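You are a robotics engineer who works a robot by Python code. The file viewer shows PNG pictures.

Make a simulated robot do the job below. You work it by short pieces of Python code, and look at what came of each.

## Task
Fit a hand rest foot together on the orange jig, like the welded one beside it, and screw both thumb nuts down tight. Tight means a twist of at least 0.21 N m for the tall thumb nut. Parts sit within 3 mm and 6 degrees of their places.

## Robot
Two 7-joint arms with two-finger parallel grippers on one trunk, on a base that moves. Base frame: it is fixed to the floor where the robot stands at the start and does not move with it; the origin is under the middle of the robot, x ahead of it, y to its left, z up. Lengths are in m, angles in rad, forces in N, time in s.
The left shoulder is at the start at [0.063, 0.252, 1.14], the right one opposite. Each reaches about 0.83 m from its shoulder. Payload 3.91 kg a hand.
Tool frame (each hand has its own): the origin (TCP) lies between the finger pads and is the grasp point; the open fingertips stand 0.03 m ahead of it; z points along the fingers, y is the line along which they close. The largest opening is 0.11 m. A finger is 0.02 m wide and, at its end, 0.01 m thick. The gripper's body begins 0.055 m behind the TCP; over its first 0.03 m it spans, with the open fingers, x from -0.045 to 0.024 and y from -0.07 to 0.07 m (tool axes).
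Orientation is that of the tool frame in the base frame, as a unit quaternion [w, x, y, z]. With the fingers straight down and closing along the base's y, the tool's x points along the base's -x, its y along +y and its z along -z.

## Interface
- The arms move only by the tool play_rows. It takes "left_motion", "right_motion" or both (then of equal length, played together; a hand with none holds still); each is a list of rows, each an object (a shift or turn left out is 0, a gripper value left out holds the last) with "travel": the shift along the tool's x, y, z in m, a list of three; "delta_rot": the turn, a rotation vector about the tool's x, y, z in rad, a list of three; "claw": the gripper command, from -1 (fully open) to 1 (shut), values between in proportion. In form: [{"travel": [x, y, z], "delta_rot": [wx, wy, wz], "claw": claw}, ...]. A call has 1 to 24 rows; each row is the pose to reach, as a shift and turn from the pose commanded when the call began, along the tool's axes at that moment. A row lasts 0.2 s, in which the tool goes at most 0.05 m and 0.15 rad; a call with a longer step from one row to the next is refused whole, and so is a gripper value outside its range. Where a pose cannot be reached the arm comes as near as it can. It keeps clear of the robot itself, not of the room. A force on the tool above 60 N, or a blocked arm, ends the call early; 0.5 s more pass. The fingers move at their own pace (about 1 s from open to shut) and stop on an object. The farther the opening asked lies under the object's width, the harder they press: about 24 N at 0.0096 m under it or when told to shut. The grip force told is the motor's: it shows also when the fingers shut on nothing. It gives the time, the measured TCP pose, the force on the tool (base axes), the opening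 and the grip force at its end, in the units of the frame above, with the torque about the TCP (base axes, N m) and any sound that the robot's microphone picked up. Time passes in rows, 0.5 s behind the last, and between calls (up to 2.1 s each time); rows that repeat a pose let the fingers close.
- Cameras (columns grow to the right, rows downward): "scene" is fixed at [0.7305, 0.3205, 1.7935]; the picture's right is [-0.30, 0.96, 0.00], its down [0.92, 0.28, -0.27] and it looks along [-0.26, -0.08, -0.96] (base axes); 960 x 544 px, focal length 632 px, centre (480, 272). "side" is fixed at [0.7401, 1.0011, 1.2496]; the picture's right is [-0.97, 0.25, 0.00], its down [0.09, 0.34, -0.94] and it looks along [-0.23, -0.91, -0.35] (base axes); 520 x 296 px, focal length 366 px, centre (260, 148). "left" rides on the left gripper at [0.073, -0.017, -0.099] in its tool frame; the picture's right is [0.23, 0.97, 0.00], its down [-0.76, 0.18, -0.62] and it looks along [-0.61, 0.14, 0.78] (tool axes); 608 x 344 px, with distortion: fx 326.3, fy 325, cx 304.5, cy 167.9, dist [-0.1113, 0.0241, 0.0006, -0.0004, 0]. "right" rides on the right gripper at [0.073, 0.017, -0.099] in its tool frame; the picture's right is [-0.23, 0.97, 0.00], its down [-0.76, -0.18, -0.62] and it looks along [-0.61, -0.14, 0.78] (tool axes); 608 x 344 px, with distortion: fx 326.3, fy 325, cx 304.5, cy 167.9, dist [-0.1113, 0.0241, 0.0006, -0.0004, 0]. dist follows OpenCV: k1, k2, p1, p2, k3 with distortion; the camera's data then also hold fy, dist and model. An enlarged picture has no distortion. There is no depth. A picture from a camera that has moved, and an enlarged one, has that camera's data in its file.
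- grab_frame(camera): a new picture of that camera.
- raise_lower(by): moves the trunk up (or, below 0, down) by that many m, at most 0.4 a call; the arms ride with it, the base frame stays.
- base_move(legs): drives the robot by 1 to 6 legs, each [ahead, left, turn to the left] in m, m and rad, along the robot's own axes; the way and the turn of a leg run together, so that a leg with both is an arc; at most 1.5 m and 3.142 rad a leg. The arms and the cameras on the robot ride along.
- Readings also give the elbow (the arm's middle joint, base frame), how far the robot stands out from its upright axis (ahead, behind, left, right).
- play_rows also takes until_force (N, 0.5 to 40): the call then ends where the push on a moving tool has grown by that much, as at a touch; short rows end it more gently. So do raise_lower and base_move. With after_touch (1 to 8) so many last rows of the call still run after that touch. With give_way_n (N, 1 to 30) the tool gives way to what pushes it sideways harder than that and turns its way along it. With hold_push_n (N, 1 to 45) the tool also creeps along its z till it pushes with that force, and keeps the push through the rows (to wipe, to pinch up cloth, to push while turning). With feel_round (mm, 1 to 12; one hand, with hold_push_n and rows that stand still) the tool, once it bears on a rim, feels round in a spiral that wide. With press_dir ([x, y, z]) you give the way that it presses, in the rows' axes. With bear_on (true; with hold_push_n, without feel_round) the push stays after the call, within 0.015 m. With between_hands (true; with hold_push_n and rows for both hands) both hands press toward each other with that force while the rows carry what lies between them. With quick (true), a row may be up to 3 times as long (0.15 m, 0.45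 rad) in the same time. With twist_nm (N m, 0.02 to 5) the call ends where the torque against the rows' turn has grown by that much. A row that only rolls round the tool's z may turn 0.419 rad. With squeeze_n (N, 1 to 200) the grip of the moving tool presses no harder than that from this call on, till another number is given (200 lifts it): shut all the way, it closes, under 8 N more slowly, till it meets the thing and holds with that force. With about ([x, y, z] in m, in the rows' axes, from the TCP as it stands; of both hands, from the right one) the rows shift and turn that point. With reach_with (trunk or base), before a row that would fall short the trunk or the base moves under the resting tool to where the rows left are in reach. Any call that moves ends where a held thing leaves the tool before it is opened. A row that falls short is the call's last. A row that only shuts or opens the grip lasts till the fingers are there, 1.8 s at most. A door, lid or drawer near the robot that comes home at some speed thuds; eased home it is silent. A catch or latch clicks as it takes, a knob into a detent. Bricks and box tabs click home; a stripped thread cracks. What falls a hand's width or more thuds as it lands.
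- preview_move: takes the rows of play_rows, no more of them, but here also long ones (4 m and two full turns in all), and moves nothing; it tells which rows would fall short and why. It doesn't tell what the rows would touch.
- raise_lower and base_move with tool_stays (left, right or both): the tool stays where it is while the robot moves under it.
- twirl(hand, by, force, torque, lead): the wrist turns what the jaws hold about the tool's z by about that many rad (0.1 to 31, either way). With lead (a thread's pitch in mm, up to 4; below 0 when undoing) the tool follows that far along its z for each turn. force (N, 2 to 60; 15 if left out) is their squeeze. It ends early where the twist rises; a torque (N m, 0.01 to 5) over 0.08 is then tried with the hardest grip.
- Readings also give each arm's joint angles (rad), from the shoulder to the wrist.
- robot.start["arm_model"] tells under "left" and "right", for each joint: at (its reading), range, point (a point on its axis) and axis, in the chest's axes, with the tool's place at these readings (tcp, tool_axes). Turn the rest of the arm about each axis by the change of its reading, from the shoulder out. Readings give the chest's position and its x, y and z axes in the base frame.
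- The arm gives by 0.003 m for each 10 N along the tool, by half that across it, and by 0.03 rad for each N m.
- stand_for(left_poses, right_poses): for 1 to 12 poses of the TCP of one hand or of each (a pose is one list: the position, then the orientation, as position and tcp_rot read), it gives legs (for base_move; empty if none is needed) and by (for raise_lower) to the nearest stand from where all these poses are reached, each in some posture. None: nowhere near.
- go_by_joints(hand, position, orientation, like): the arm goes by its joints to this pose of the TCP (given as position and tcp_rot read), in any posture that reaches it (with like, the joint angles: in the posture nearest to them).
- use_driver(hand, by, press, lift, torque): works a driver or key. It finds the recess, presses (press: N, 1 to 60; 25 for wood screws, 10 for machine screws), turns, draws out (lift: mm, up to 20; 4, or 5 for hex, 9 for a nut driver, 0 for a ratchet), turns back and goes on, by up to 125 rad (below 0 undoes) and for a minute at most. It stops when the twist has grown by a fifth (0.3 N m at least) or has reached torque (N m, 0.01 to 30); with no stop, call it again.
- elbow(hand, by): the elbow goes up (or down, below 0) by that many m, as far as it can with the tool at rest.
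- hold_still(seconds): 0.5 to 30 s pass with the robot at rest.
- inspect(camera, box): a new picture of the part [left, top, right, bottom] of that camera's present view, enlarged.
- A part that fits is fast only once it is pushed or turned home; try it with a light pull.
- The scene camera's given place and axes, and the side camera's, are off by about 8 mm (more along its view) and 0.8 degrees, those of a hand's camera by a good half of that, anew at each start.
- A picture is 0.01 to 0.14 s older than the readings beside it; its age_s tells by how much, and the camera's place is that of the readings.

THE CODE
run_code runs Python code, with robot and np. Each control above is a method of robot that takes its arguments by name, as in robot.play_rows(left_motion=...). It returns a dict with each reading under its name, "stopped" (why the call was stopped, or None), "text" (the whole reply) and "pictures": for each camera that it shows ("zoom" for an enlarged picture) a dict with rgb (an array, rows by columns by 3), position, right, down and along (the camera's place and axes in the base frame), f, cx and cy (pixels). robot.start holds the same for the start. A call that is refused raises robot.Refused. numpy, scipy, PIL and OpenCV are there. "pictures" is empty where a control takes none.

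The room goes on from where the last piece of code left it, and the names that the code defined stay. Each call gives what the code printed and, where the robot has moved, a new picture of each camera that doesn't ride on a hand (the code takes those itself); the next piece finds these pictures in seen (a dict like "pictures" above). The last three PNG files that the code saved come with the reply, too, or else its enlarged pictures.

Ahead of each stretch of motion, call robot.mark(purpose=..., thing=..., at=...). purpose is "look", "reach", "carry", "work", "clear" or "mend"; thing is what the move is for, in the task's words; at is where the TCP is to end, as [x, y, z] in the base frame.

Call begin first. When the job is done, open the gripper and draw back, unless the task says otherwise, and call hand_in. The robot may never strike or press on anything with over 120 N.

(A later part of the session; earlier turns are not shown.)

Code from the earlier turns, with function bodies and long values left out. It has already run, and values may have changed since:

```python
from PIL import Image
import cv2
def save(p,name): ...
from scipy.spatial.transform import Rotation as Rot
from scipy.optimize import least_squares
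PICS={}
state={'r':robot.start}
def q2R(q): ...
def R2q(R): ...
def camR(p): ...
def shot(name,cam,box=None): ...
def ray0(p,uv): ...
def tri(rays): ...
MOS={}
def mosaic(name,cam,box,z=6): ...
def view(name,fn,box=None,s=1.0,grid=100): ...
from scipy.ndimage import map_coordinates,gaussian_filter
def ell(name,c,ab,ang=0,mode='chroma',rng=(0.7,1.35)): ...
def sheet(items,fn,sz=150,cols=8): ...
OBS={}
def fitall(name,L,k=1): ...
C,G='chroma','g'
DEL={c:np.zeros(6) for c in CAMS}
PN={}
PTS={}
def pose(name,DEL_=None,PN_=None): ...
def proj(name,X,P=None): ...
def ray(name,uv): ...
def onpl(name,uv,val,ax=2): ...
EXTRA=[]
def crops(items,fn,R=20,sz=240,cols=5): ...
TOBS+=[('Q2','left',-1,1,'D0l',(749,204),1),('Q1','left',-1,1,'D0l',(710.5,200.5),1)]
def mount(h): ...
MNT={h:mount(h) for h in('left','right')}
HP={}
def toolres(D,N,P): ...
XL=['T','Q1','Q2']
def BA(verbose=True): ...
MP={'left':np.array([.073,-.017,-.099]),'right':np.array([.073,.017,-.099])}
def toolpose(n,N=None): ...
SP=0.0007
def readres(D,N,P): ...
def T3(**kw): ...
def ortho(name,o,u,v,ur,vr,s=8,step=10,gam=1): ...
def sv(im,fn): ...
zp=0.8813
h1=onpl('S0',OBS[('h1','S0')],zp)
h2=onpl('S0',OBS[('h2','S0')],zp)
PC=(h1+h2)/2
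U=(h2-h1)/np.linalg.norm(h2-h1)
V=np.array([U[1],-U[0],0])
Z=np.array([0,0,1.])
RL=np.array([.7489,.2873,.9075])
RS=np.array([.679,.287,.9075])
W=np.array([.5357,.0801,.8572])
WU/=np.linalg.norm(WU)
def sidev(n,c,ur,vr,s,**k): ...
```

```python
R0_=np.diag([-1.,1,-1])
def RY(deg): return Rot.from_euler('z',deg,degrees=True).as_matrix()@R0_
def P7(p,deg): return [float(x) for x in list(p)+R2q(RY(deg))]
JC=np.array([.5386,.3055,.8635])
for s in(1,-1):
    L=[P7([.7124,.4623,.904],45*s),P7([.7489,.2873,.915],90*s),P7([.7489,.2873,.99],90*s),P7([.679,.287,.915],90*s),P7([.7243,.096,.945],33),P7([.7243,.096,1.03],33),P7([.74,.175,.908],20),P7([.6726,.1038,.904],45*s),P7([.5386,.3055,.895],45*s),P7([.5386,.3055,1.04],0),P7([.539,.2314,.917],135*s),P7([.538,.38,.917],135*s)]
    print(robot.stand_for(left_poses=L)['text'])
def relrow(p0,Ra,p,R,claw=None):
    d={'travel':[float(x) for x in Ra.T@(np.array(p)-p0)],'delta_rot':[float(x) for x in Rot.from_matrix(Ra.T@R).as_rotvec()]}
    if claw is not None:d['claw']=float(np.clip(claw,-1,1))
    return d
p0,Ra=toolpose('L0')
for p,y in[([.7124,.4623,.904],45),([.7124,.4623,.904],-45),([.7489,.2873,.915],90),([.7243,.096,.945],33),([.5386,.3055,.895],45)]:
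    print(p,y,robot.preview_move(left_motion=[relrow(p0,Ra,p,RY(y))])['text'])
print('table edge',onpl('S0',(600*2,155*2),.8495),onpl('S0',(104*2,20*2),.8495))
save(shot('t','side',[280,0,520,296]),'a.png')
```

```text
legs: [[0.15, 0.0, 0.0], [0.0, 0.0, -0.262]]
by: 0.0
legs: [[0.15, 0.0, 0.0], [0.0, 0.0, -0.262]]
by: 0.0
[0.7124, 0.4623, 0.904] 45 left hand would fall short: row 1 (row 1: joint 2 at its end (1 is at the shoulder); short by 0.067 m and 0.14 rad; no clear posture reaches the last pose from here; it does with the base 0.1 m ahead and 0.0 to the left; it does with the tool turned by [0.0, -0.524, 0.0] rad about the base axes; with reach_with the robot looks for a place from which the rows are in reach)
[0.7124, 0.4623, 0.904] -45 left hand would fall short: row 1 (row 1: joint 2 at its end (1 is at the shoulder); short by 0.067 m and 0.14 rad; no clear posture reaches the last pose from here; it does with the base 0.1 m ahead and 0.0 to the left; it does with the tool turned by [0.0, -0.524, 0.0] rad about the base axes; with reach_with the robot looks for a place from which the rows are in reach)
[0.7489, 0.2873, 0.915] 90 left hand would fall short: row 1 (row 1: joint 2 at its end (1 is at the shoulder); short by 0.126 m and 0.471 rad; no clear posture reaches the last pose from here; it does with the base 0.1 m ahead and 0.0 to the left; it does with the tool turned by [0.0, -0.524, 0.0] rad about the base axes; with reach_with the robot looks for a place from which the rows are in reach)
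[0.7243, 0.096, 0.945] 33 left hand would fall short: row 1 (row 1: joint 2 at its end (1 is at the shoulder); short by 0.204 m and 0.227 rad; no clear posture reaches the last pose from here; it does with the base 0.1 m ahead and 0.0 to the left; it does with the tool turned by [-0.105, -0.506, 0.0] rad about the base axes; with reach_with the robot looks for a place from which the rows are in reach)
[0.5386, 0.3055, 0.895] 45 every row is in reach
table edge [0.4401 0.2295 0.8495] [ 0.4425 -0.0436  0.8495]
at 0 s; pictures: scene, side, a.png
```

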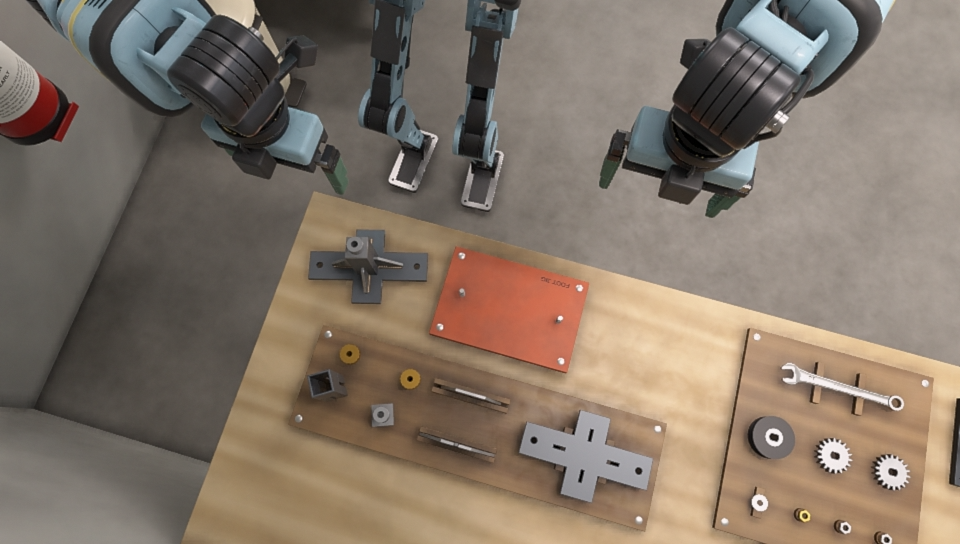

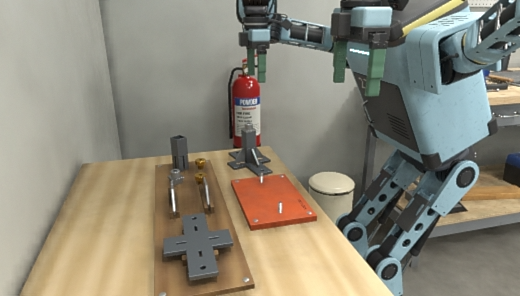

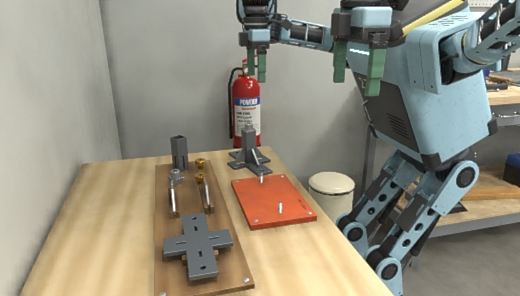

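```python
print('knee',tri([ray0(PICS['scene0'],(476,160)),ray0(PICS['side0'],(378,272))]))
AM=robot.start['arm_model']['left']
def FK(q):
    R=np.eye(3);t=np.zeros(3);pts=[]
    for a,p,qi,q0 in zip(AM['axis'],AM['point'],q,AM['at']):
        pts.append(R@p+t);Q=Rot.from_rotvec(np.array(a)*(qi-q0)).as_matrix();t=t+R@(p-Q@p);R=R@Q
    return R@AM['tcp']+t,R@np.array(AM['tool_axes']).T,pts
CH=np.array(robot.start['chest axes']).T;CP=np.array(robot.start['chest position'])
lim=np.array(AM['range'])
def sim(bx,by,bh):
    B=Rot.from_euler('z',bh).as_matrix();C_=B@CH;c=B@CP+[bx,by,0];q=np.array(AM['at'])
    p,R,_=FK(q);pw=c+C_@p;yw=np.degrees(bh)
    for name,pt,y in[('plate',[.7124,.4623,.904],-45),('jig',[.5386,.3055,.895],-45),('long',[.7489,.2873,.915],-90),('jig',[.5386,.3055,.92],-90),('short',[.679,.287,.915],-90),('jig',[.5386,.3055,.92],0),('tube',[.7243,.096,.945],33),('up',[.7243,.096,1.03],33),('jig',[.5386,.3055,1.03],0),('cap',[.74,.175,.908],20),('n1',[.6726,.1038,.904],-45),('s1',[.539,.2314,.917],-45),('s1',[.539,.2314,.917],-135),('s2',[.538,.38,.917],-45),('s2',[.538,.38,.917],-135)]:
        for s in np.linspace(0,1,12)[1:]:
            P=pw+(np.array(pt)-pw)*s;Rt=RY(yw+(y-yw)*s);q0=q.copy()
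            def f(x):
                p,R,_=FK(x);return np.concatenate([c+C_@p-P,.3*Rot.from_matrix(Rt.T@C_@R).as_rotvec(),.003*(x-q0)])
            r=least_squares(f,q,bounds=(lim[:,0],lim[:,1]));q=r.x
        pw=np.array(pt);yw=y;print(name,q.round(2),np.linalg.norm(r.fun[:6]).round(4),(c+C_@FK(q)[2][3]).round(2))
sim(.13,0,-.262)
```

```text
knee (array([0.0964, 0.1136, 0.4151]), [np.float64(0.0008318520569815927), np.float64(0.0008318520569816809)])
plate [-0.3   1.84  0.4   1.47  1.81 -1.22 -0.52] 0.0 [0.42 0.51 1.19]
jig [-0.11  1.43  0.43  2.37  1.38 -1.55  0.2 ] 0.0 [0.35 0.55 1.1 ]
long [-0.58  2.17  0.67  1.56  1.89 -1.15 -0.93] 0.0 [0.5  0.44 1.22]
jig [-0.2   1.45  0.6   2.38  1.46 -1.6  -0.58] 0.0 [0.35 0.55 1.11]
short [-0.45  1.99  0.64  1.87  1.73 -1.2  -0.74] 0.0 [0.46 0.48 1.21]
jig [-0.23  1.45  0.63  2.38  1.46 -1.59  1.  ] 0.0 [0.35 0.55 1.11]
tube [-0.66  2.51  0.89  1.62  1.94 -1.17  1.62] 0.0 [0.56 0.33 1.24]
up [-0.53  2.5   0.94  1.58  2.03 -1.33  1.58] 0.0 [0.54 0.34 1.28]
jig [-0.13  1.52  0.91  2.35  1.77 -1.83  1.03] 0.0 [0.36 0.54 1.14]
cap [-0.73  2.33  0.88  1.6   1.83 -1.16  1.26] 0.0 [0.54 0.38 1.21]
n1 [-0.76  2.4   0.96  1.84  1.74 -1.15  0.46] 0.0 [0.55 0.36 1.21]
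s1 [-0.52  1.8   0.81  2.41  1.51 -1.35  0.51] 0.0 [0.43 0.51 1.18]
s1 [-0.51  1.81  0.79  2.41  1.51 -1.34 -1.06] 0.0 [0.43 0.51 1.18]
s2 [-0.45  1.24  0.93  2.28  1.41 -1.7  -0.09] 0.0 [0.28 0.55 1.07]
s2 [-0.5   1.25  0.97  2.28  1.42 -1.67 -1.66] 0.0 [0.28 0.55 1.08]
at 0 s; pictures: none, as the robot has not moved
```

```python
def rep(r,full=False):
    state['r']=r
    if full: print(r['text']);return
    R=q2R(r['left_tcp_rot']);M=R@R0_.T;e=Rot.from_matrix(M).as_euler('zyx',degrees=True)
    print('t',r['time_s'],'p',r['left_position'],'yaw/ty/tx',e.round(2),'F',r['left_wrist_force'],'T',r['left_torque'],'open',r['left_opening'],'g',r['left_gripper_force'],'stop',r['stopped'])
    ex=[l for l in r['text'].split('\n') if not l.startswith(('time_s','left_','right_','trunk travel','robot x','stands out','chest'))]
    if ex: print('  |',' | '.join(ex))
robot.mark(purpose='reach',thing='base plate of the hand rest foot',at=[0.642,0.287,1.154])
r=robot.base_move(legs=[[0.11,0.016,-0.30]]);rep(r,True)
```

```text
time_s: 2.0
left_position: [0.6391, 0.288, 1.1548]
left_tcp_rot: [0.0, 0.149, 0.989, 0.0]
left_wrist_force: [-0.4, 0.3, 0.1]
left_torque: [-0.03, -0.01, -0.02]
left_opening: 0.1101
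left_gripper_force: 0.0
left_joint angles: [0.166, 2.066, 0.562, 1.77, 2.082, -1.679, 0.44]
left_elbow: [0.3949, 0.474, 1.2967]
right_position: [0.5875, -0.1331, 1.1058]
right_tcp_rot: [0.001, 0.148, 0.989, 0.0]
right_wrist_force: [-0.5, -0.6, 0.2]
right_torque: [0.01, -0.02, 0.03]
right_opening: 0.1099
right_gripper_force: 0.1
right_joint angles: [2.187, 0.112, -1.299, 1.377, -1.473, 1.881, -1.84]
right_elbow: [0.4064, -0.3643, 1.199]
trunk travel left (down, up): [-0.403, 0.111]
robot x, y, heading: [0.1095, -0.0008, -0.296]
stands out: [0.543, 0.29, 0.614, 0.33]
chest position: [0.1502, -0.0129, 1.1488]
chest axes: [[0.8557, -0.2626, -0.4459], [0.2933, 0.956, 0.0], [0.4263, -0.1308, 0.8951]]
at 2 s; pictures: scene, side
```

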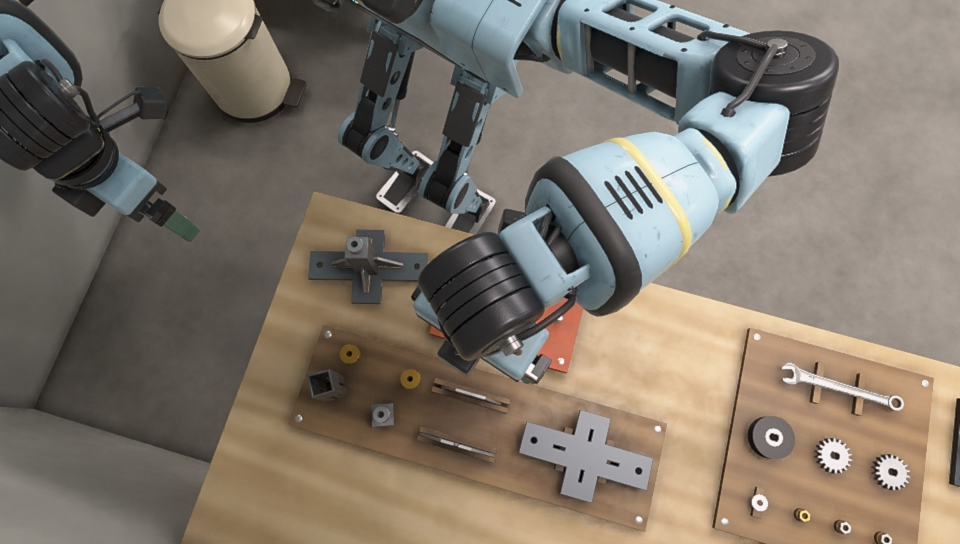

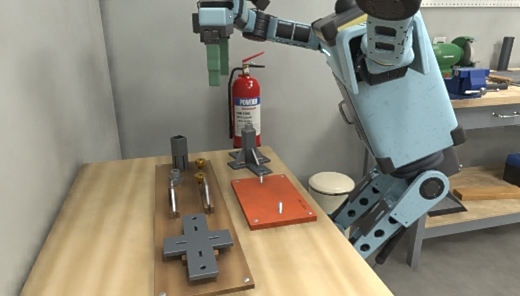

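```python
p=mosaic('L1','left',[0,0,608,290],z=4);print(p['rgb'].shape)
t,R=toolpose('L1');print(t,state['r']['left_position'],q2R(state['r']['left_tcp_rot']).T@p['R'])
def overlay(name,fn,pts,s=.5,box=None):
    im=view(name,None,box,s);o=np.array(box[:2]) if box is not None else 0
    for l,X in pts.items():
        u=(proj(name,X)-o)*s
        if np.abs(u).max()<1e4:
            cv2.drawMarker(im,(int(u[0]),int(u[1])),(255,0,0),cv2.MARKER_CROSS,6,1);cv2.putText(im,l,(int(u[0])+8,int(u[1])-8),0,.4,(255,255,0),1,cv2.LINE_AA)
    sv(im,fn)
overlay('L1','a.png',{k:v for k,v in PTS.items() if k not in XL},s=.45)
for pp,y in[([.7124,.4623,.904],-45),([.7489,.2873,.915],-90),([.7243,.096,.945],33),([.7243,.096,.945],-57),([.5386,.3055,.895],-45),([.539,.2314,.917],-135),([.538,.38,.917],-135)]:
    print(pp,y,robot.preview_move(left_motion=[relrow(t,R,pp,RY(y))])['text'])
```

```text
(1316, 2736, 3)
[0.6382 0.289  1.1542] [0.6391, 0.288, 1.1548] [[ 0.2301 -0.7605 -0.6072]
 [ 0.9732  0.18    0.1434]
 [ 0.0003 -0.6239  0.7815]]
[0.7124, 0.4623, 0.904] -45 every row is in reach
[0.7489, 0.2873, 0.915] -90 every row is in reach
[0.7243, 0.096, 0.945] 33 every row is in reach
[0.7243, 0.096, 0.945] -57 every row is in reach
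[0.5386, 0.3055, 0.895] -45 every row is in reach
[0.539, 0.2314, 0.917] -135 every row is in reach
[0.538, 0.38, 0.917] -135 every row is in reach
at 2 s; pictures: scene, side, a.png
```

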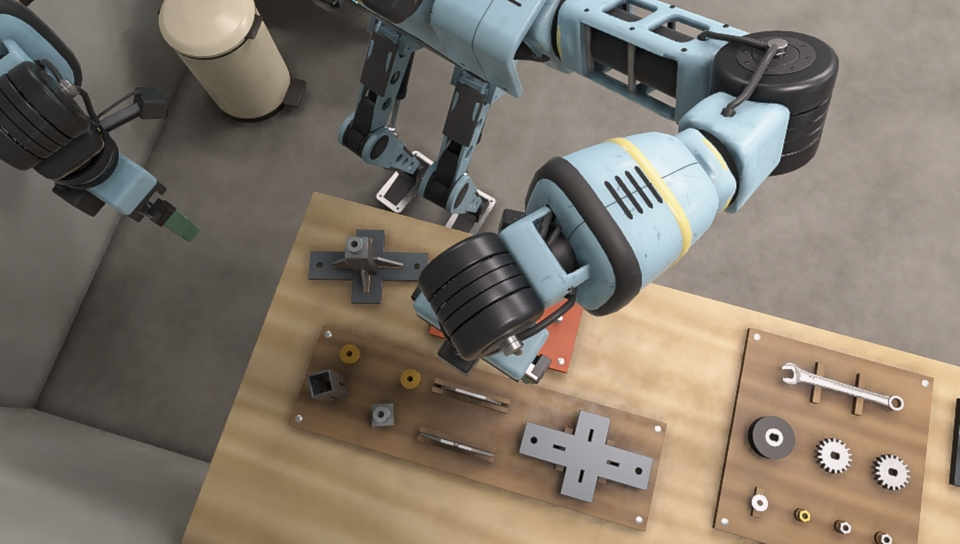

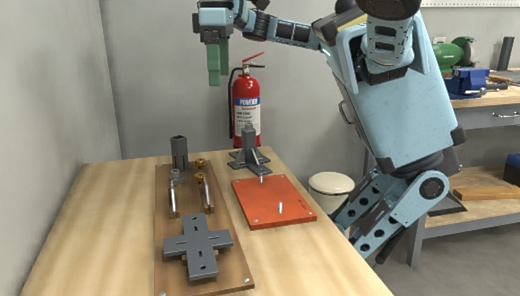

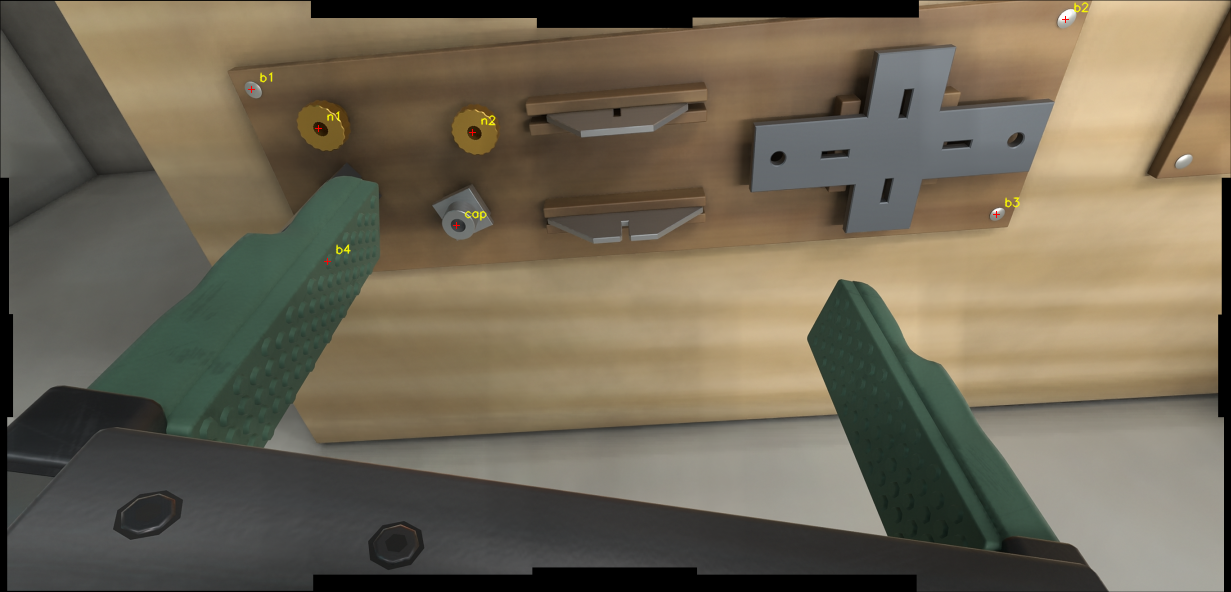

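```python
def circ(name,X,r,mode='g',search=2.5,band=0.45,arc=None):
    s=12;Rr=r+search+2;im=ortho(name,X,[1,0,0],[0,1,0],(-Rr,Rr),(-Rr,Rr),s,step=0);P=gaussian_filter(im.astype(float),(1.2,1.2,0))
    F=(P[...,0]-P[...,2])[...,None] if mode=='chroma' else P
    gy,gx=np.gradient(F,axis=(0,1));th=np.linspace(0,2*np.pi,90,endpoint=False) if arc is None else np.radians(np.linspace(*arc,90));D=np.stack([np.cos(th),np.sin(th)],1)
    def g(Q,Dn):
        co=[(Q[...,1]+Rr)*s-.5,(Q[...,0]+Rr)*s-.5]
        return np.sqrt(sum((map_coordinates(gx[...,k],co,order=1)*Dn[...,0]+map_coordinates(gy[...,k],co,order=1)*Dn[...,1])**2 for k in range(F.shape[2])))
    a=np.arange(-search,search+.01,.15);Cc=np.stack(np.meshgrid(a,a),-1).reshape(-1,2)
    c=Cc[np.sqrt(g(Cc[:,None]+r*D[None],D[None])).sum(1).argmax()]
    rs=np.linspace(r-band,r+band,41);Q=c+D[:,None]*rs[None,:,None];pts=Q[np.arange(90),g(Q,D[:,None]).argmax(1)]
    f=least_squares(lambda x:np.linalg.norm(pts-x[:2],axis=1)-x[2],[*c,r],loss='cauchy',f_scale=.05)
    for d in D[::3]:
        q=(f.x[:2]+f.x[2]*d+Rr)*s-.5;cv2.circle(im,(int(q[0]*16),int(q[1]*16)),14,(0,255,0),-1,cv2.LINE_AA,4)
    return np.array(X)+[f.x[0]/1000,f.x[1]/1000,0],f.x[2],np.median(np.abs(f.fun)),cv2.resize(im,(150,150))
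RAD=dict(j=(5.2,C),b=(5.2,C),n=(4.25,G),c=(5,G),h=(5.25,G),s=(3.2,G),H=(5.25,G))
def addobs(name,labs,fn='c.png'):
    T=[]
    for l in labs:
        X,rr,e,im=circ(name,PTS[l],*RAD[l[0]]);print(l,((X-PTS[l])*1000).round(2)[:2],round(rr,2),round(e,3),end=' ; ');OBS[(l,name)]=proj(name,X);T.append(im)
    print()
    if fn: sv(np.hstack(T),fn)
PTS['h1']=h1;PTS['h2']=h2
addobs('L1',['b1','b2','b3','n1','n2','cap','h1','h2']);BA(False)
print(PN['L1']*1000,PTS['h1'],PTS['h2'],PTS['b2'])
def claw(w): return 1-2*w/0.11
def path(p0,Ra,wps,Rb=None,w=None,w0=None,v=0.2,blend=0.03,rot=(0,0),n=None,wspan=(0,0.8)):
    P=[np.array(p0,float)]+[np.array(x,float) for x in wps];Rb=Ra if Rb is None else Rb
    D=[P[0]]
    for i in range(1,len(P)-1):
        a,b=P[i-1]-P[i],P[i+1]-P[i];la,lb=np.linalg.norm(a),np.linalg.norm(b)
        A=P[i]+a/la*min(blend,la*.5);B=P[i]+b/lb*min(blend*1.5,lb*.5)
        D+=[(1-t)**2*A+2*t*(1-t)*P[i]+t*t*B for t in np.linspace(0,1,20)]
    D=np.array(D+[P[-1]]);S=np.r_[0,np.cumsum(np.linalg.norm(np.diff(D,axis=0),axis=1))];L=max(S[-1],1e-9)
    rv=Rot.from_matrix(Ra.T@Rb).as_rotvec()
    for m in ([n] if n else range(2,25)):
        t=np.arange(1,m+1)/m;k=.3
        s=np.where(t<k,t*t/(2*k),np.where(t>1-k,1-k-(1-t)**2/(2*k),t-k/2))/(1-k)
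        fr=np.clip((s*L-rot[0])/(L-rot[0]-rot[1]),0,1)
        if np.diff(np.r_[0,s]).max()*L<=v*.2 and np.diff(np.r_[0,fr]).max()*np.linalg.norm(rv)<=.145: break
    rows=[]
    for si,fi,ti in zip(s,fr,t):
        c=None
        if w is not None:
            ws=state['r']['left_opening'] if w0 is None else w0;c=claw(ws+(w-ws)*np.clip((si-wspan[0])/(wspan[1]-wspan[0]),0,1))
        rows.append(relrow(P[0],Ra,[np.interp(si*S[-1],S,D[:,j]) for j in range(3)],Ra@Rot.from_rotvec(rv*fi).as_matrix(),c))
    return rows
def play(rows,**k):
    r=robot.play_rows(left_motion=rows,**k);rep(r);return r
PC=(PTS['h1']+PTS['h2'])/2;d=PTS['h2']-PTS['h1'];YP=np.degrees(np.arctan2(-d[0],d[1]));print(PC,YP)
t,R=toolpose('L1');tg=[PC[0],PC[1],0.935]
rows=path(t,R,[[PC[0],PC[1],0.99],tg],RY(YP-45),w=0.102,rot=(0,.03));print(len(rows),robot.preview_move(left_motion=rows)['text'])
robot.mark(purpose='reach',thing='base plate of the hand rest foot',at=[float(PC[0]),float(PC[1]),0.9045])
r=play(rows);print(r['left_joint angles'],r['pictures'].keys())
p=mosaic('L2','left',[0,0,608,290],z=3);print(toolpose('L2')[0])
overlay('L2','a.png',{k:v for k,v in PTS.items() if k not in XL},s=.55)
```

```text
b1 [0.54 1.36] 5.15 0.056 ; b2 [-0.21  0.37] 5.08 0.035 ; b3 [-0.52  0.59] 5.14 0.062 ; n1 [0.42 1.28] 4.38 0.049 ; n2 [0.23 1.13] 4.37 0.052 ; cap [0.1  1.23] 4.92 0.026 ; h1 [-0.17  0.8 ] 5.23 0.05 ; h2 [-0.44  0.5 ] 5.21 0.029 ; 
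rms 0.15995907945693255 []
[ 0.1174 -0.6861  0.5617 -0.0044  0.2728 -0.8161] [0.7134 0.3886 0.8808] [0.7119 0.5369 0.8808] [0.6485 0.5553 0.8594]
[0.7126 0.4627 0.8808] 0.5654540637874267
11 every row is in reach
t 4.6 p [0.7134, 0.4599, 0.9323] yaw/ty/tx [-44.41   0.17   0.19] F [0.2, -1.1, 0.4] T [-0.01, 0.02, 0.0] open 0.1009 g 0.0 stop None
  | left joints allow a turn about the tool's z of: [2.443, -4.014]
[-0.246, 1.845, 0.405, 1.395, 1.838, -1.3, -0.543] dict_keys([])
[0.7141 0.461  0.9317]
at 5 s; pictures: scene, side, c.png, a.png
```

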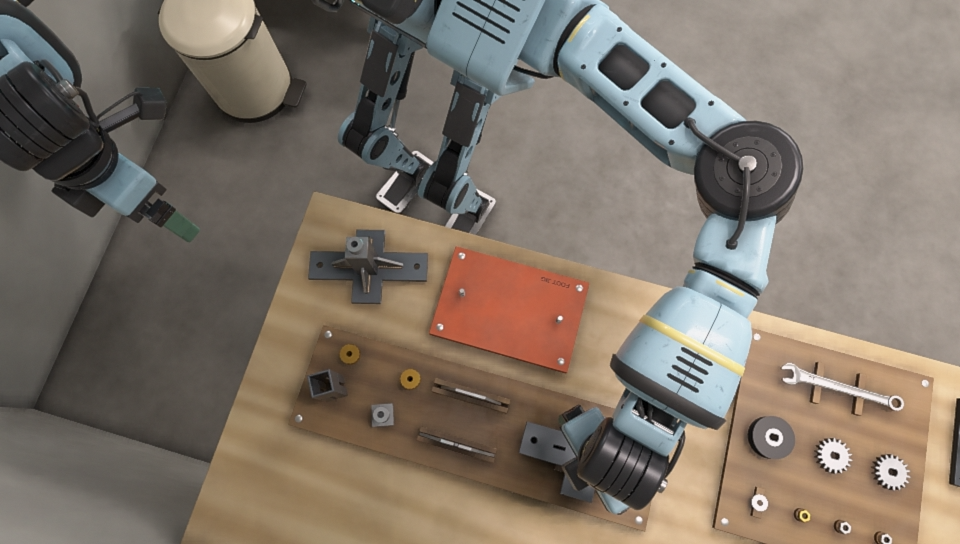

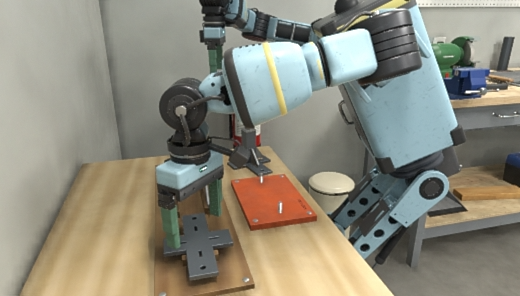

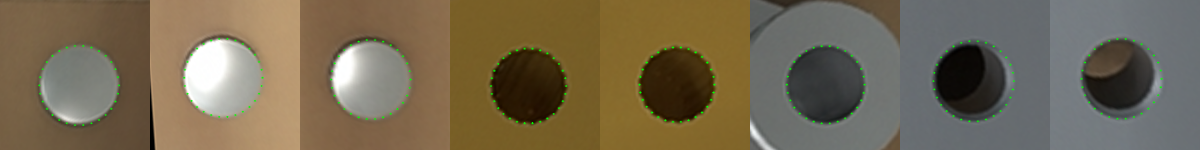

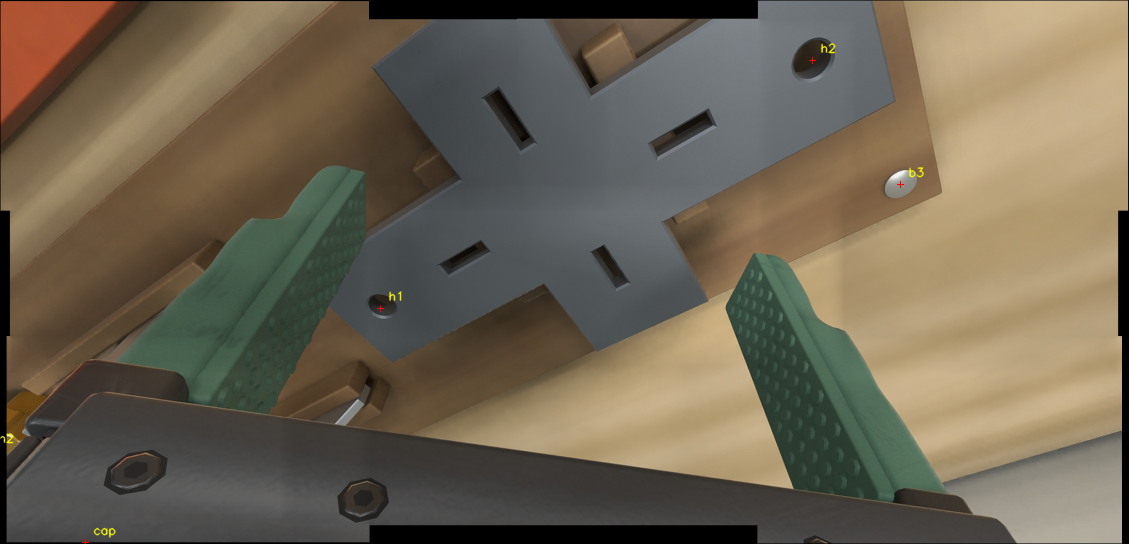

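```python
addobs('L2',['b3','h1','h2']);BA(False);print(PN['L2']*1000,DEL['left']*1000)
def eul(R): return Rot.from_matrix(R@R0_.T).as_euler('zyx',degrees=True).round(2)
t,R=toolpose('L2');print(t,eul(R),(PTS['h1']+PTS['h2'])/2)
def draw(name,fn,lines,s=1,box=None,col=(255,0,0),gam=1):
    im=view(name,None,box,s);o=np.array([int(b) for b in box[:2]]) if box is not None else 0
    if gam!=1: im=(255*(im/255)**gam).astype(np.uint8)
    for i,Ln in enumerate(lines):
        c=col
        if isinstance(Ln,tuple): Ln,c=Ln
        u=((proj(name,np.array(Ln))-o)*s-.5)*16
        if np.abs(u).max()<1e6: cv2.polylines(im,[u.astype(np.int32)],False,c,1,cv2.LINE_AA,4)
    if fn: sv(im,fn)
    return im
def pads(t,R,w):
    a,e,z=PTS['T'];L=[t+np.array([[-a,s*(w/2+e),z-.02],[-a,s*(w/2+e),z],[a,s*(w/2+e),z],[a,s*(w/2+e),z-.02]])@R.T for s in(-1,1)]
    th=np.linspace(0,2*np.pi,13)
    for q in('Q1','Q2'):
        for sx in(-1,1):
            for sy in(-1,1): L.append(t+(PTS[q]*[sx,sy,1]+.0032*np.stack([0*th,np.cos(th),np.sin(th)],1))@R.T)
    return L
mosaic('D2','side',[150,160,240,285]);draw('D2','a.png',pads(t,R,.1009),s=1.6);
```

```text
b3 [-0.05  0.12] 5.09 0.033 ; h1 [-0.26  0.82] 5.26 0.021 ; h2 [-0.03  0.07] 5.29 0.013 ; 
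rms 0.188835308010504 []
[-0.1988 -0.375   0.4088 -0.3016  0.1574  0.252 ] [ 0.813  -3.7023  2.6298 -1.6777 -1.6959  2.5382]
[0.7139 0.4606 0.9321] [-44.39   0.16   0.3 ] [0.7125 0.4625 0.8807]
at 5 s; pictures: c.png, a.png
```

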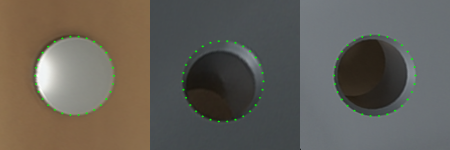

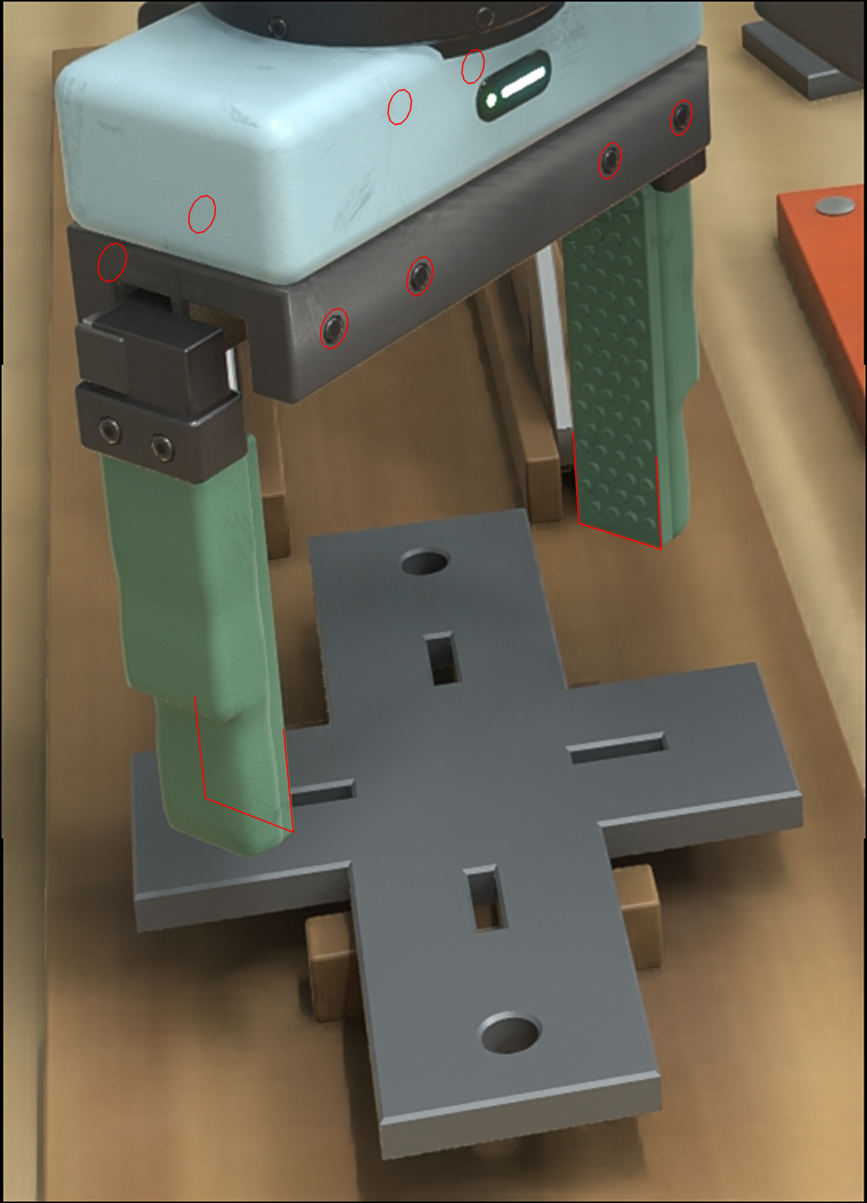

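```python
HP[('D2','left')]='L2'
for lab,sy,c in[('Q2',1,(334,328.5)),('Q1',1,(420.5,276)),('Q1',-1,(611,160.5)),('Q2',-1,(682,117))]: TOBS.append((lab,'left',1,sy,'D2',np.array(c)/1.6,1))
BA(False)
PC=(PTS['h1']+PTS['h2'])/2;t,R=toolpose('L2');print(t,PC)
tg=PC+[0,0,0.030-0.0068]
r=play(path(t,R,[tg],RY(YP-45),w=0.096,w0=.102,v=0.05))
mosaic('L3','left',[0,0,608,290],z=3);print(tg,toolpose('L3')[0])
overlay('L3','a.png',{k:v for k,v in PTS.items() if k not in XL},s=.55)
t,R=toolpose('L3');mosaic('D3','side',[150,170,240,290]);draw('D3','b.png',pads(t,R,r['left_opening']),s=1.4);
```

```text
rms 0.1886377082462497 []
[0.7139 0.4607 0.9322] [0.7125 0.4626 0.8807]
t 5.9 p [0.7126, 0.4627, 0.9067] yaw/ty/tx [-44.41   0.13  -0.32] F [-0.1, 0.6, 0.3] T [0.02, -0.02, 0.02] open 0.0949 g 0.1 stop None
  | left joints allow a turn about the tool's z of: [2.443, -3.665]
[0.7125 0.4626 0.9039] [0.7115 0.4639 0.9059]
at 6 s; pictures: scene, side, a.png, b.png
```

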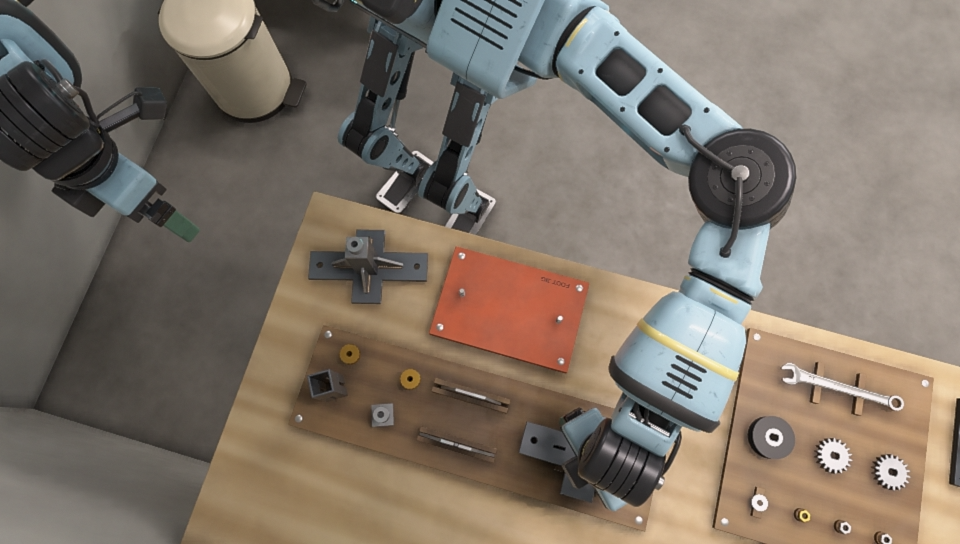

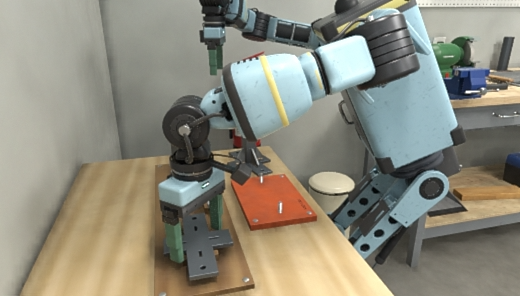

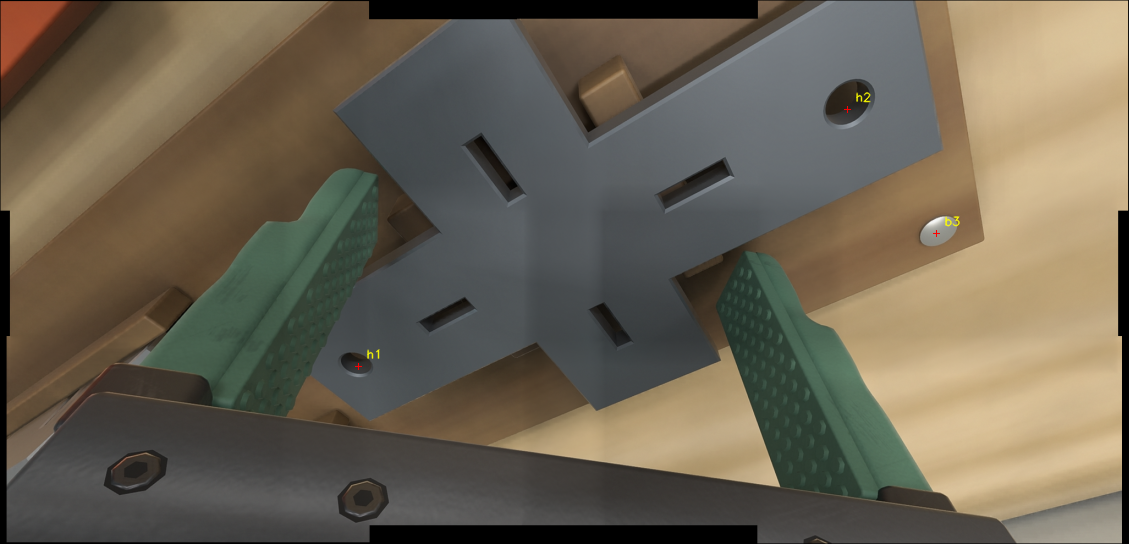

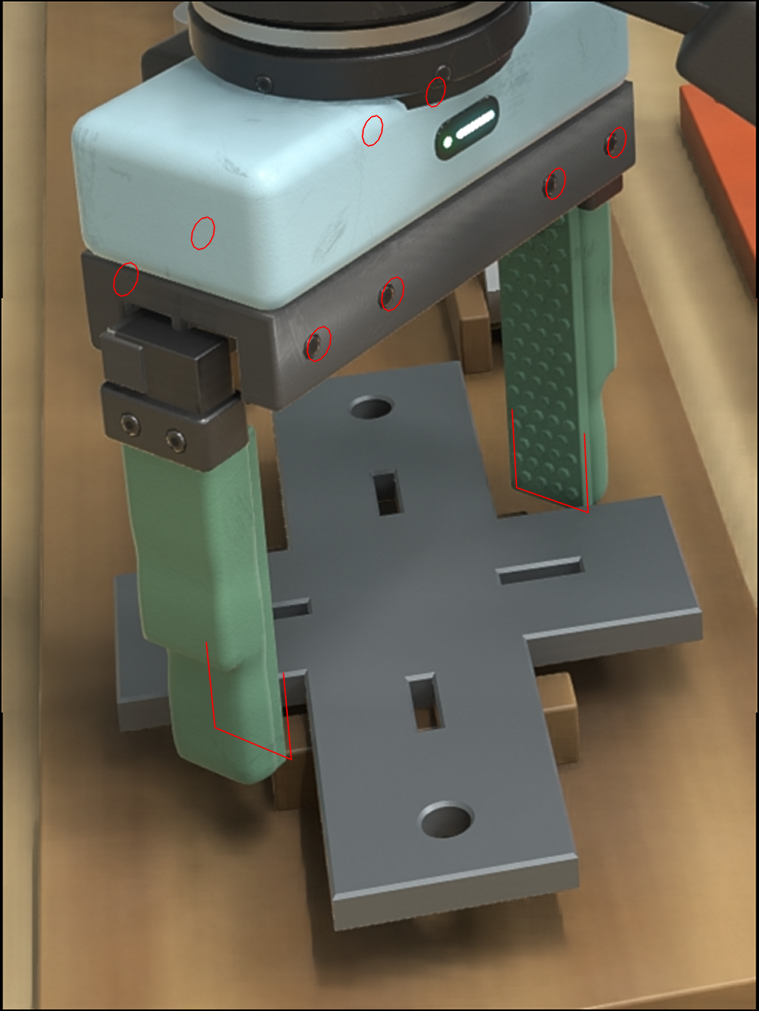

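```python
def circ(name,X,r,mode='g',search=2.5,band=0.45,arc=None,u=(1,0,0),v=(0,1,0)):
    s=12;Rr=r+search+2;im=ortho(name,X,u,v,(-Rr,Rr),(-Rr,Rr),s,step=0);P=gaussian_filter(im.astype(float),(1.2,1.2,0))
    F=(P[...,0]-P[...,2])[...,None] if mode=='chroma' else P
    gy,gx=np.gradient(F,axis=(0,1));th=np.linspace(0,2*np.pi,90,endpoint=False) if arc is None else np.radians(np.linspace(*arc,90));D=np.stack([np.cos(th),np.sin(th)],1)
    def g(Q,Dn):
        co=[(Q[...,1]+Rr)*s-.5,(Q[...,0]+Rr)*s-.5]
        a=[map_coordinates(gx[...,k],co,order=1)*Dn[...,0]+map_coordinates(gy[...,k],co,order=1)*Dn[...,1] for k in range(F.shape[2])]
        if mode=='dark': return sum(a).clip(0)
        if mode=='light': return (-sum(a)).clip(0)
        return np.sqrt(sum(x*x for x in a))
    a=np.arange(-search,search+.01,.15);Cc=np.stack(np.meshgrid(a,a),-1).reshape(-1,2)
    c=Cc[np.sqrt(g(Cc[:,None]+r*D[None],D[None])).sum(1).argmax()]
    rs=np.linspace(r-band,r+band,41);Q=c+D[:,None]*rs[None,:,None];pts=Q[np.arange(90),g(Q,D[:,None]).argmax(1)]
    f=least_squares(lambda x:np.linalg.norm(pts-x[:2],axis=1)-x[2],[*c,r],loss='cauchy',f_scale=.05)
    for d in D[::3]:
        q=(f.x[:2]+f.x[2]*d+Rr)*s-.5;cv2.circle(im,(int(q[0]*16),int(q[1]*16)),14,(0,255,0),-1,cv2.LINE_AA,4)
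    return np.array(X)+(f.x[0]*np.array(u)+f.x[1]*np.array(v))/1000,f.x[2],np.median(np.abs(f.fun)),cv2.resize(im,(150,150))
def locate(n,labs,fixed=(),fn='c.png',keep=True):
    """pose of the left tool from known marks in hand picture n and from the gripper's screws in fixed pictures"""
    T=[];ob=[];so=[]
    def solve():
        def res(x):
            N={n:x};P=pose(n,None,N);t,R=toolpose(n,N)
            r=[(proj(n,PTS[l],P)-uv)/(0.00008*MOS[n]['f']/np.linalg.norm(PTS[l]-P[0])) for l,uv in ob]
            r+=[(proj(m,t+R@(PTS[q]*[sx,sy,1]))-uv)/.6 for q,sx,sy,m,uv in so]
            r+=[x/np.array([SP]*3+[.0015]*3),(t-MOS[n]['r']['left_position'])/.0009]
            return np.concatenate(r)
        s=least_squares(res,PN.get(n,np.zeros(6)),x_scale=.001,loss='soft_l1',f_scale=2);PN[n]=s.x;return s
    for l in labs:
        X,rr,e,im=circ(n,PTS[l],*RAD[l[0]]);ob.append((l,proj(n,X)));cv2.putText(im,f'{l} {rr:.2f} {e:.2f}',(2,12),0,.4,(255,255,0));T.append(im)
    s=solve();t,R=toolpose(n)
    for m in fixed:
        o=pose(m)[0]-t;o/=np.linalg.norm(o);sx=1 if o@R[:,0]>0 else -1
        for q in('Q1','Q2'):
            for sy in(-1,1):
                X,rr,e,im=circ(m,t+R@(PTS[q]*[sx,sy,1]),2.6,'dark',search=1.5,u=R[:,1],v=R[:,2]);ok=e<.12 and abs(rr-2.6)<.3
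                cv2.putText(im,f'{q} {rr:.2f} {e:.2f} {ok}',(2,12),0,.4,(255,255,0));T.append(im)
                if ok: so.append((q,sx,sy,m,proj(m,X)))
    s=solve();t,R=toolpose(n)
    print('loc',t,eul(R),'sd',(np.sqrt(np.diag(np.linalg.inv(s.jac.T@s.jac)))*1000).round(2),'res',s.fun[:-9].round(1))
    if keep:
        for l,uv in ob: OBS[(l,n)]=uv
        TOBS[:]=[x for x in TOBS if x[4] not in fixed]
        for q,sx,sy,m,uv in so: HP[(m,'left')]=n;TOBS.append((q,'left',sx,sy,m,uv,1))
    if fn and T: sv(np.hstack(T),fn)
    return t,R
t,R=locate('L3',['h1','h2','b3'],['D3'])
```

```text
loc [0.7126 0.4636 0.9053] [-44.41   0.09  -0.23] sd [0.05 0.06 0.07 0.77 0.8  0.57] res [ 0.2 -0.5 -0.3  0.   0.2 -0.  -0.5 -0.1  0.5  1.   0.7 -0.3]
at 6 s; pictures: c.png
```

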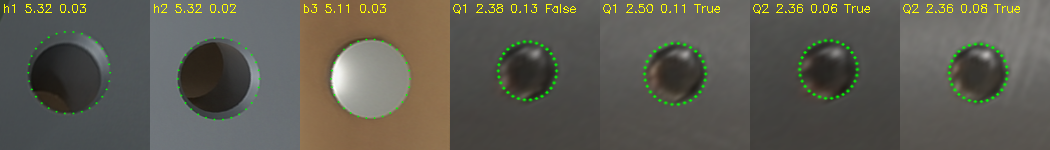

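```python
LOG=[]
tg=PC+[0,0.0002,0.030-0.0066]
rows=[relrow(t,R,tg,R,claw(0.096)),relrow(t,R,tg,R,1)]
r=play(rows)
def look(n,dbox=None,z=3,hbox=[0,0,608,290]):
    mosaic('L'+n,'left',hbox,z=z)
    if dbox is not None: mosaic('D'+n,'side',dbox)
    overlay('L'+n,'a.png',{k:v for k,v in PTS.items() if k not in XL and k not in GONE},s=1.65/z)
GONE=set()
look('4',[150,170,240,290]);t,R=locate('L4',['h1','h2','b3'],['D4'],keep=False)
draw('D4','b.png',pads(t,R,r['left_opening']),s=1.2);
```

```text
t 7.0 p [0.7139, 0.462, 0.9065] yaw/ty/tx [-44.41   0.13  -0.32] F [0.6, -0.2, 0.7] T [-0.01, 0.13, 0.04] open 0.0821 g 23.4 stop None
  | left joints allow a turn about the tool's z of: [2.443, -3.665]
loc [0.7126 0.4628 0.9051] [-44.4    0.1   -0.22] sd [0.05 0.07 0.07 0.79 0.73 0.61] res [-0.8 -0.5 -0.8 -0.2  1.   0.4  0.   0.1  0.3 -0.5  0.7  0.4  0.6 -0.8]
at 7 s; pictures: scene, side, a.png, c.png, b.png
```

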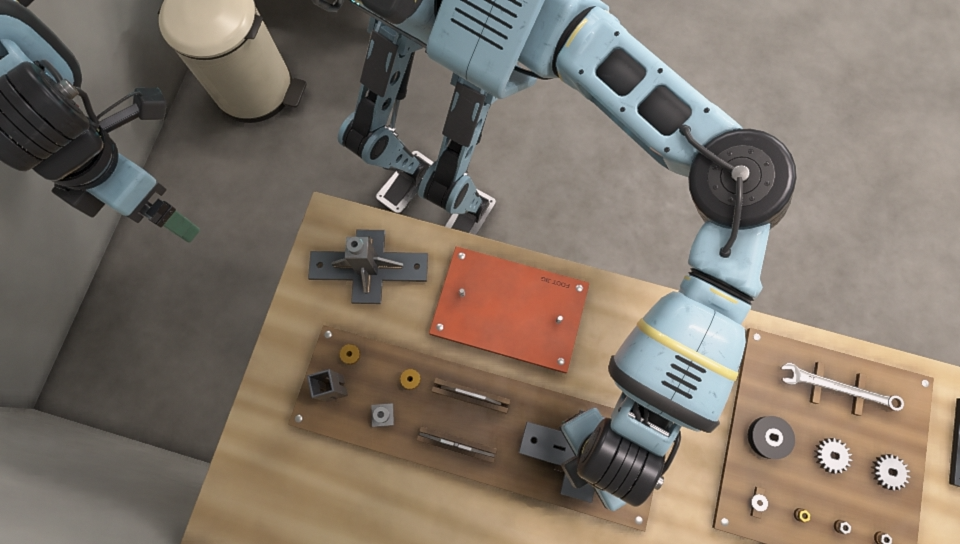

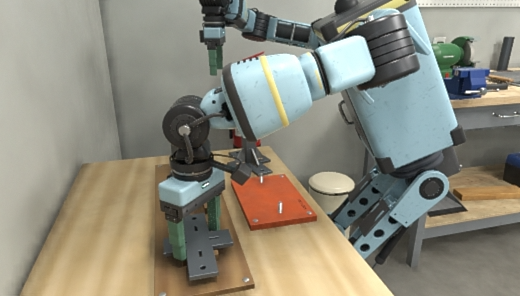

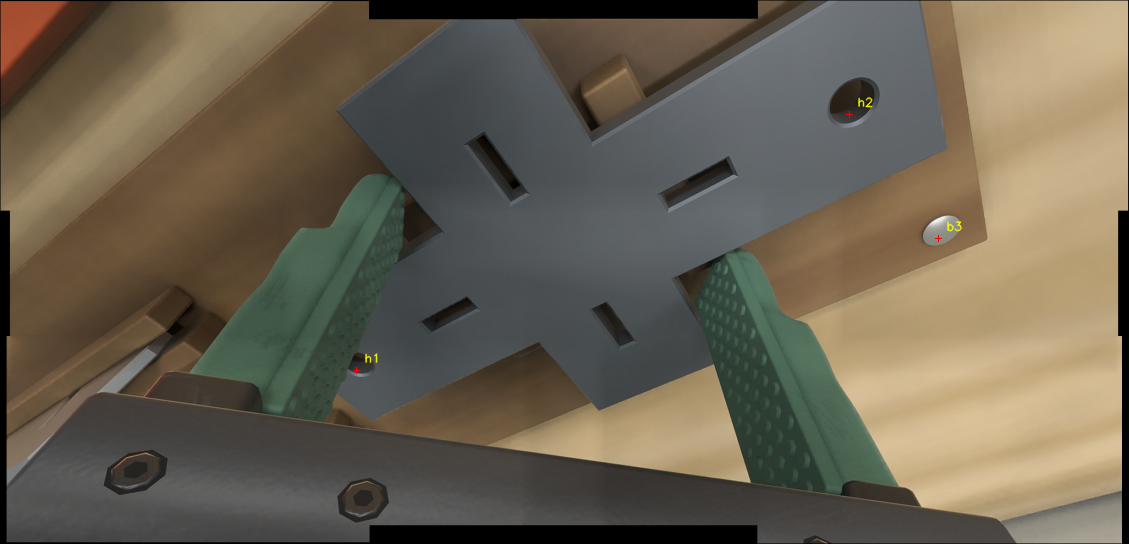

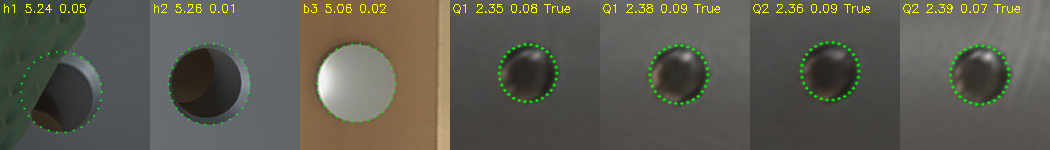

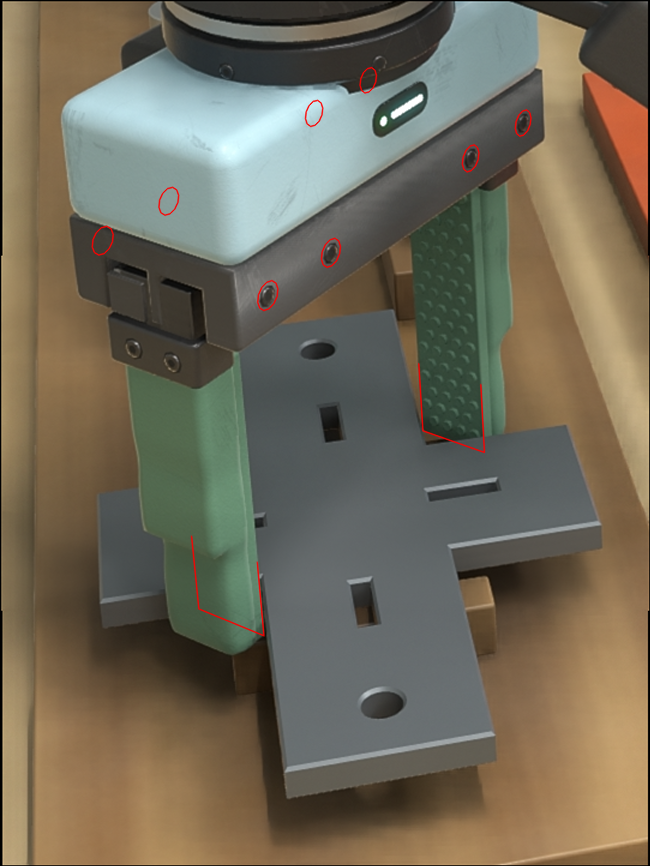

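```python
PTS['s2']=onpl('S0',OBS[('s2','S0')],PTS['s1'][2]);JC=(PTS['s1']+PTS['s2'])/2;d=PTS['s2']-PTS['s1'];YJ=np.degrees(np.arctan2(-d[0],d[1]));print(JC,YJ,sum(PTS['j'+k] for k in'1234')/4)
HT={l:R.T@(PTS[l]-t) for l in('h1','h2')};RG=R.copy()
tg=np.array([JC[0],JC[1],0.930])+np.r_[(t-PC)[:2],0]
rows=path(t,R,[t+[0,0,.065],[tg[0],tg[1],t[2]+.065],tg],Rot.from_euler('z',YJ-YP,degrees=True).as_matrix()@R,v=0.13,blend=.025)
print(len(rows),robot.preview_move(left_motion=rows)['text'])
robot.mark(purpose='carry',thing='base plate of the hand rest foot',at=[float(JC[0]),float(JC[1]),0.8955])
r=play(rows);GONE|={'h1','h2'}
look('5',[220,135,325,232]);t,R=toolpose('L5');print(tg,t)
draw('D5','b.png',pads(t,R,r['left_opening']),s=1.6);
```

```text
[0.5387 0.3056 0.8869] 0.5421255320461053 [0.5387 0.3056 0.8635]
18 every row is in reach
t 9.0 p [0.6617, 0.417, 0.9689] yaw/ty/tx [-44.41  -0.21  -0.09] F [-0.1, -0.2, -0.4] T [-0.04, 0.0, 0.0] open 0.0298 g 0.1 stop stopped in row 8 (left hand): the held thing left the tool; the commanded pose is now the measured one
  | left joints allow a turn about the tool's z of: [2.618, -3.316] | stopped in row 8 (left hand): the held thing left the tool; the commanded pose is now the measured one
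[0.5387 0.3058 0.93  ] [0.6601 0.4182 0.9682]
at 9 s; pictures: scene, side, a.png, b.png
```

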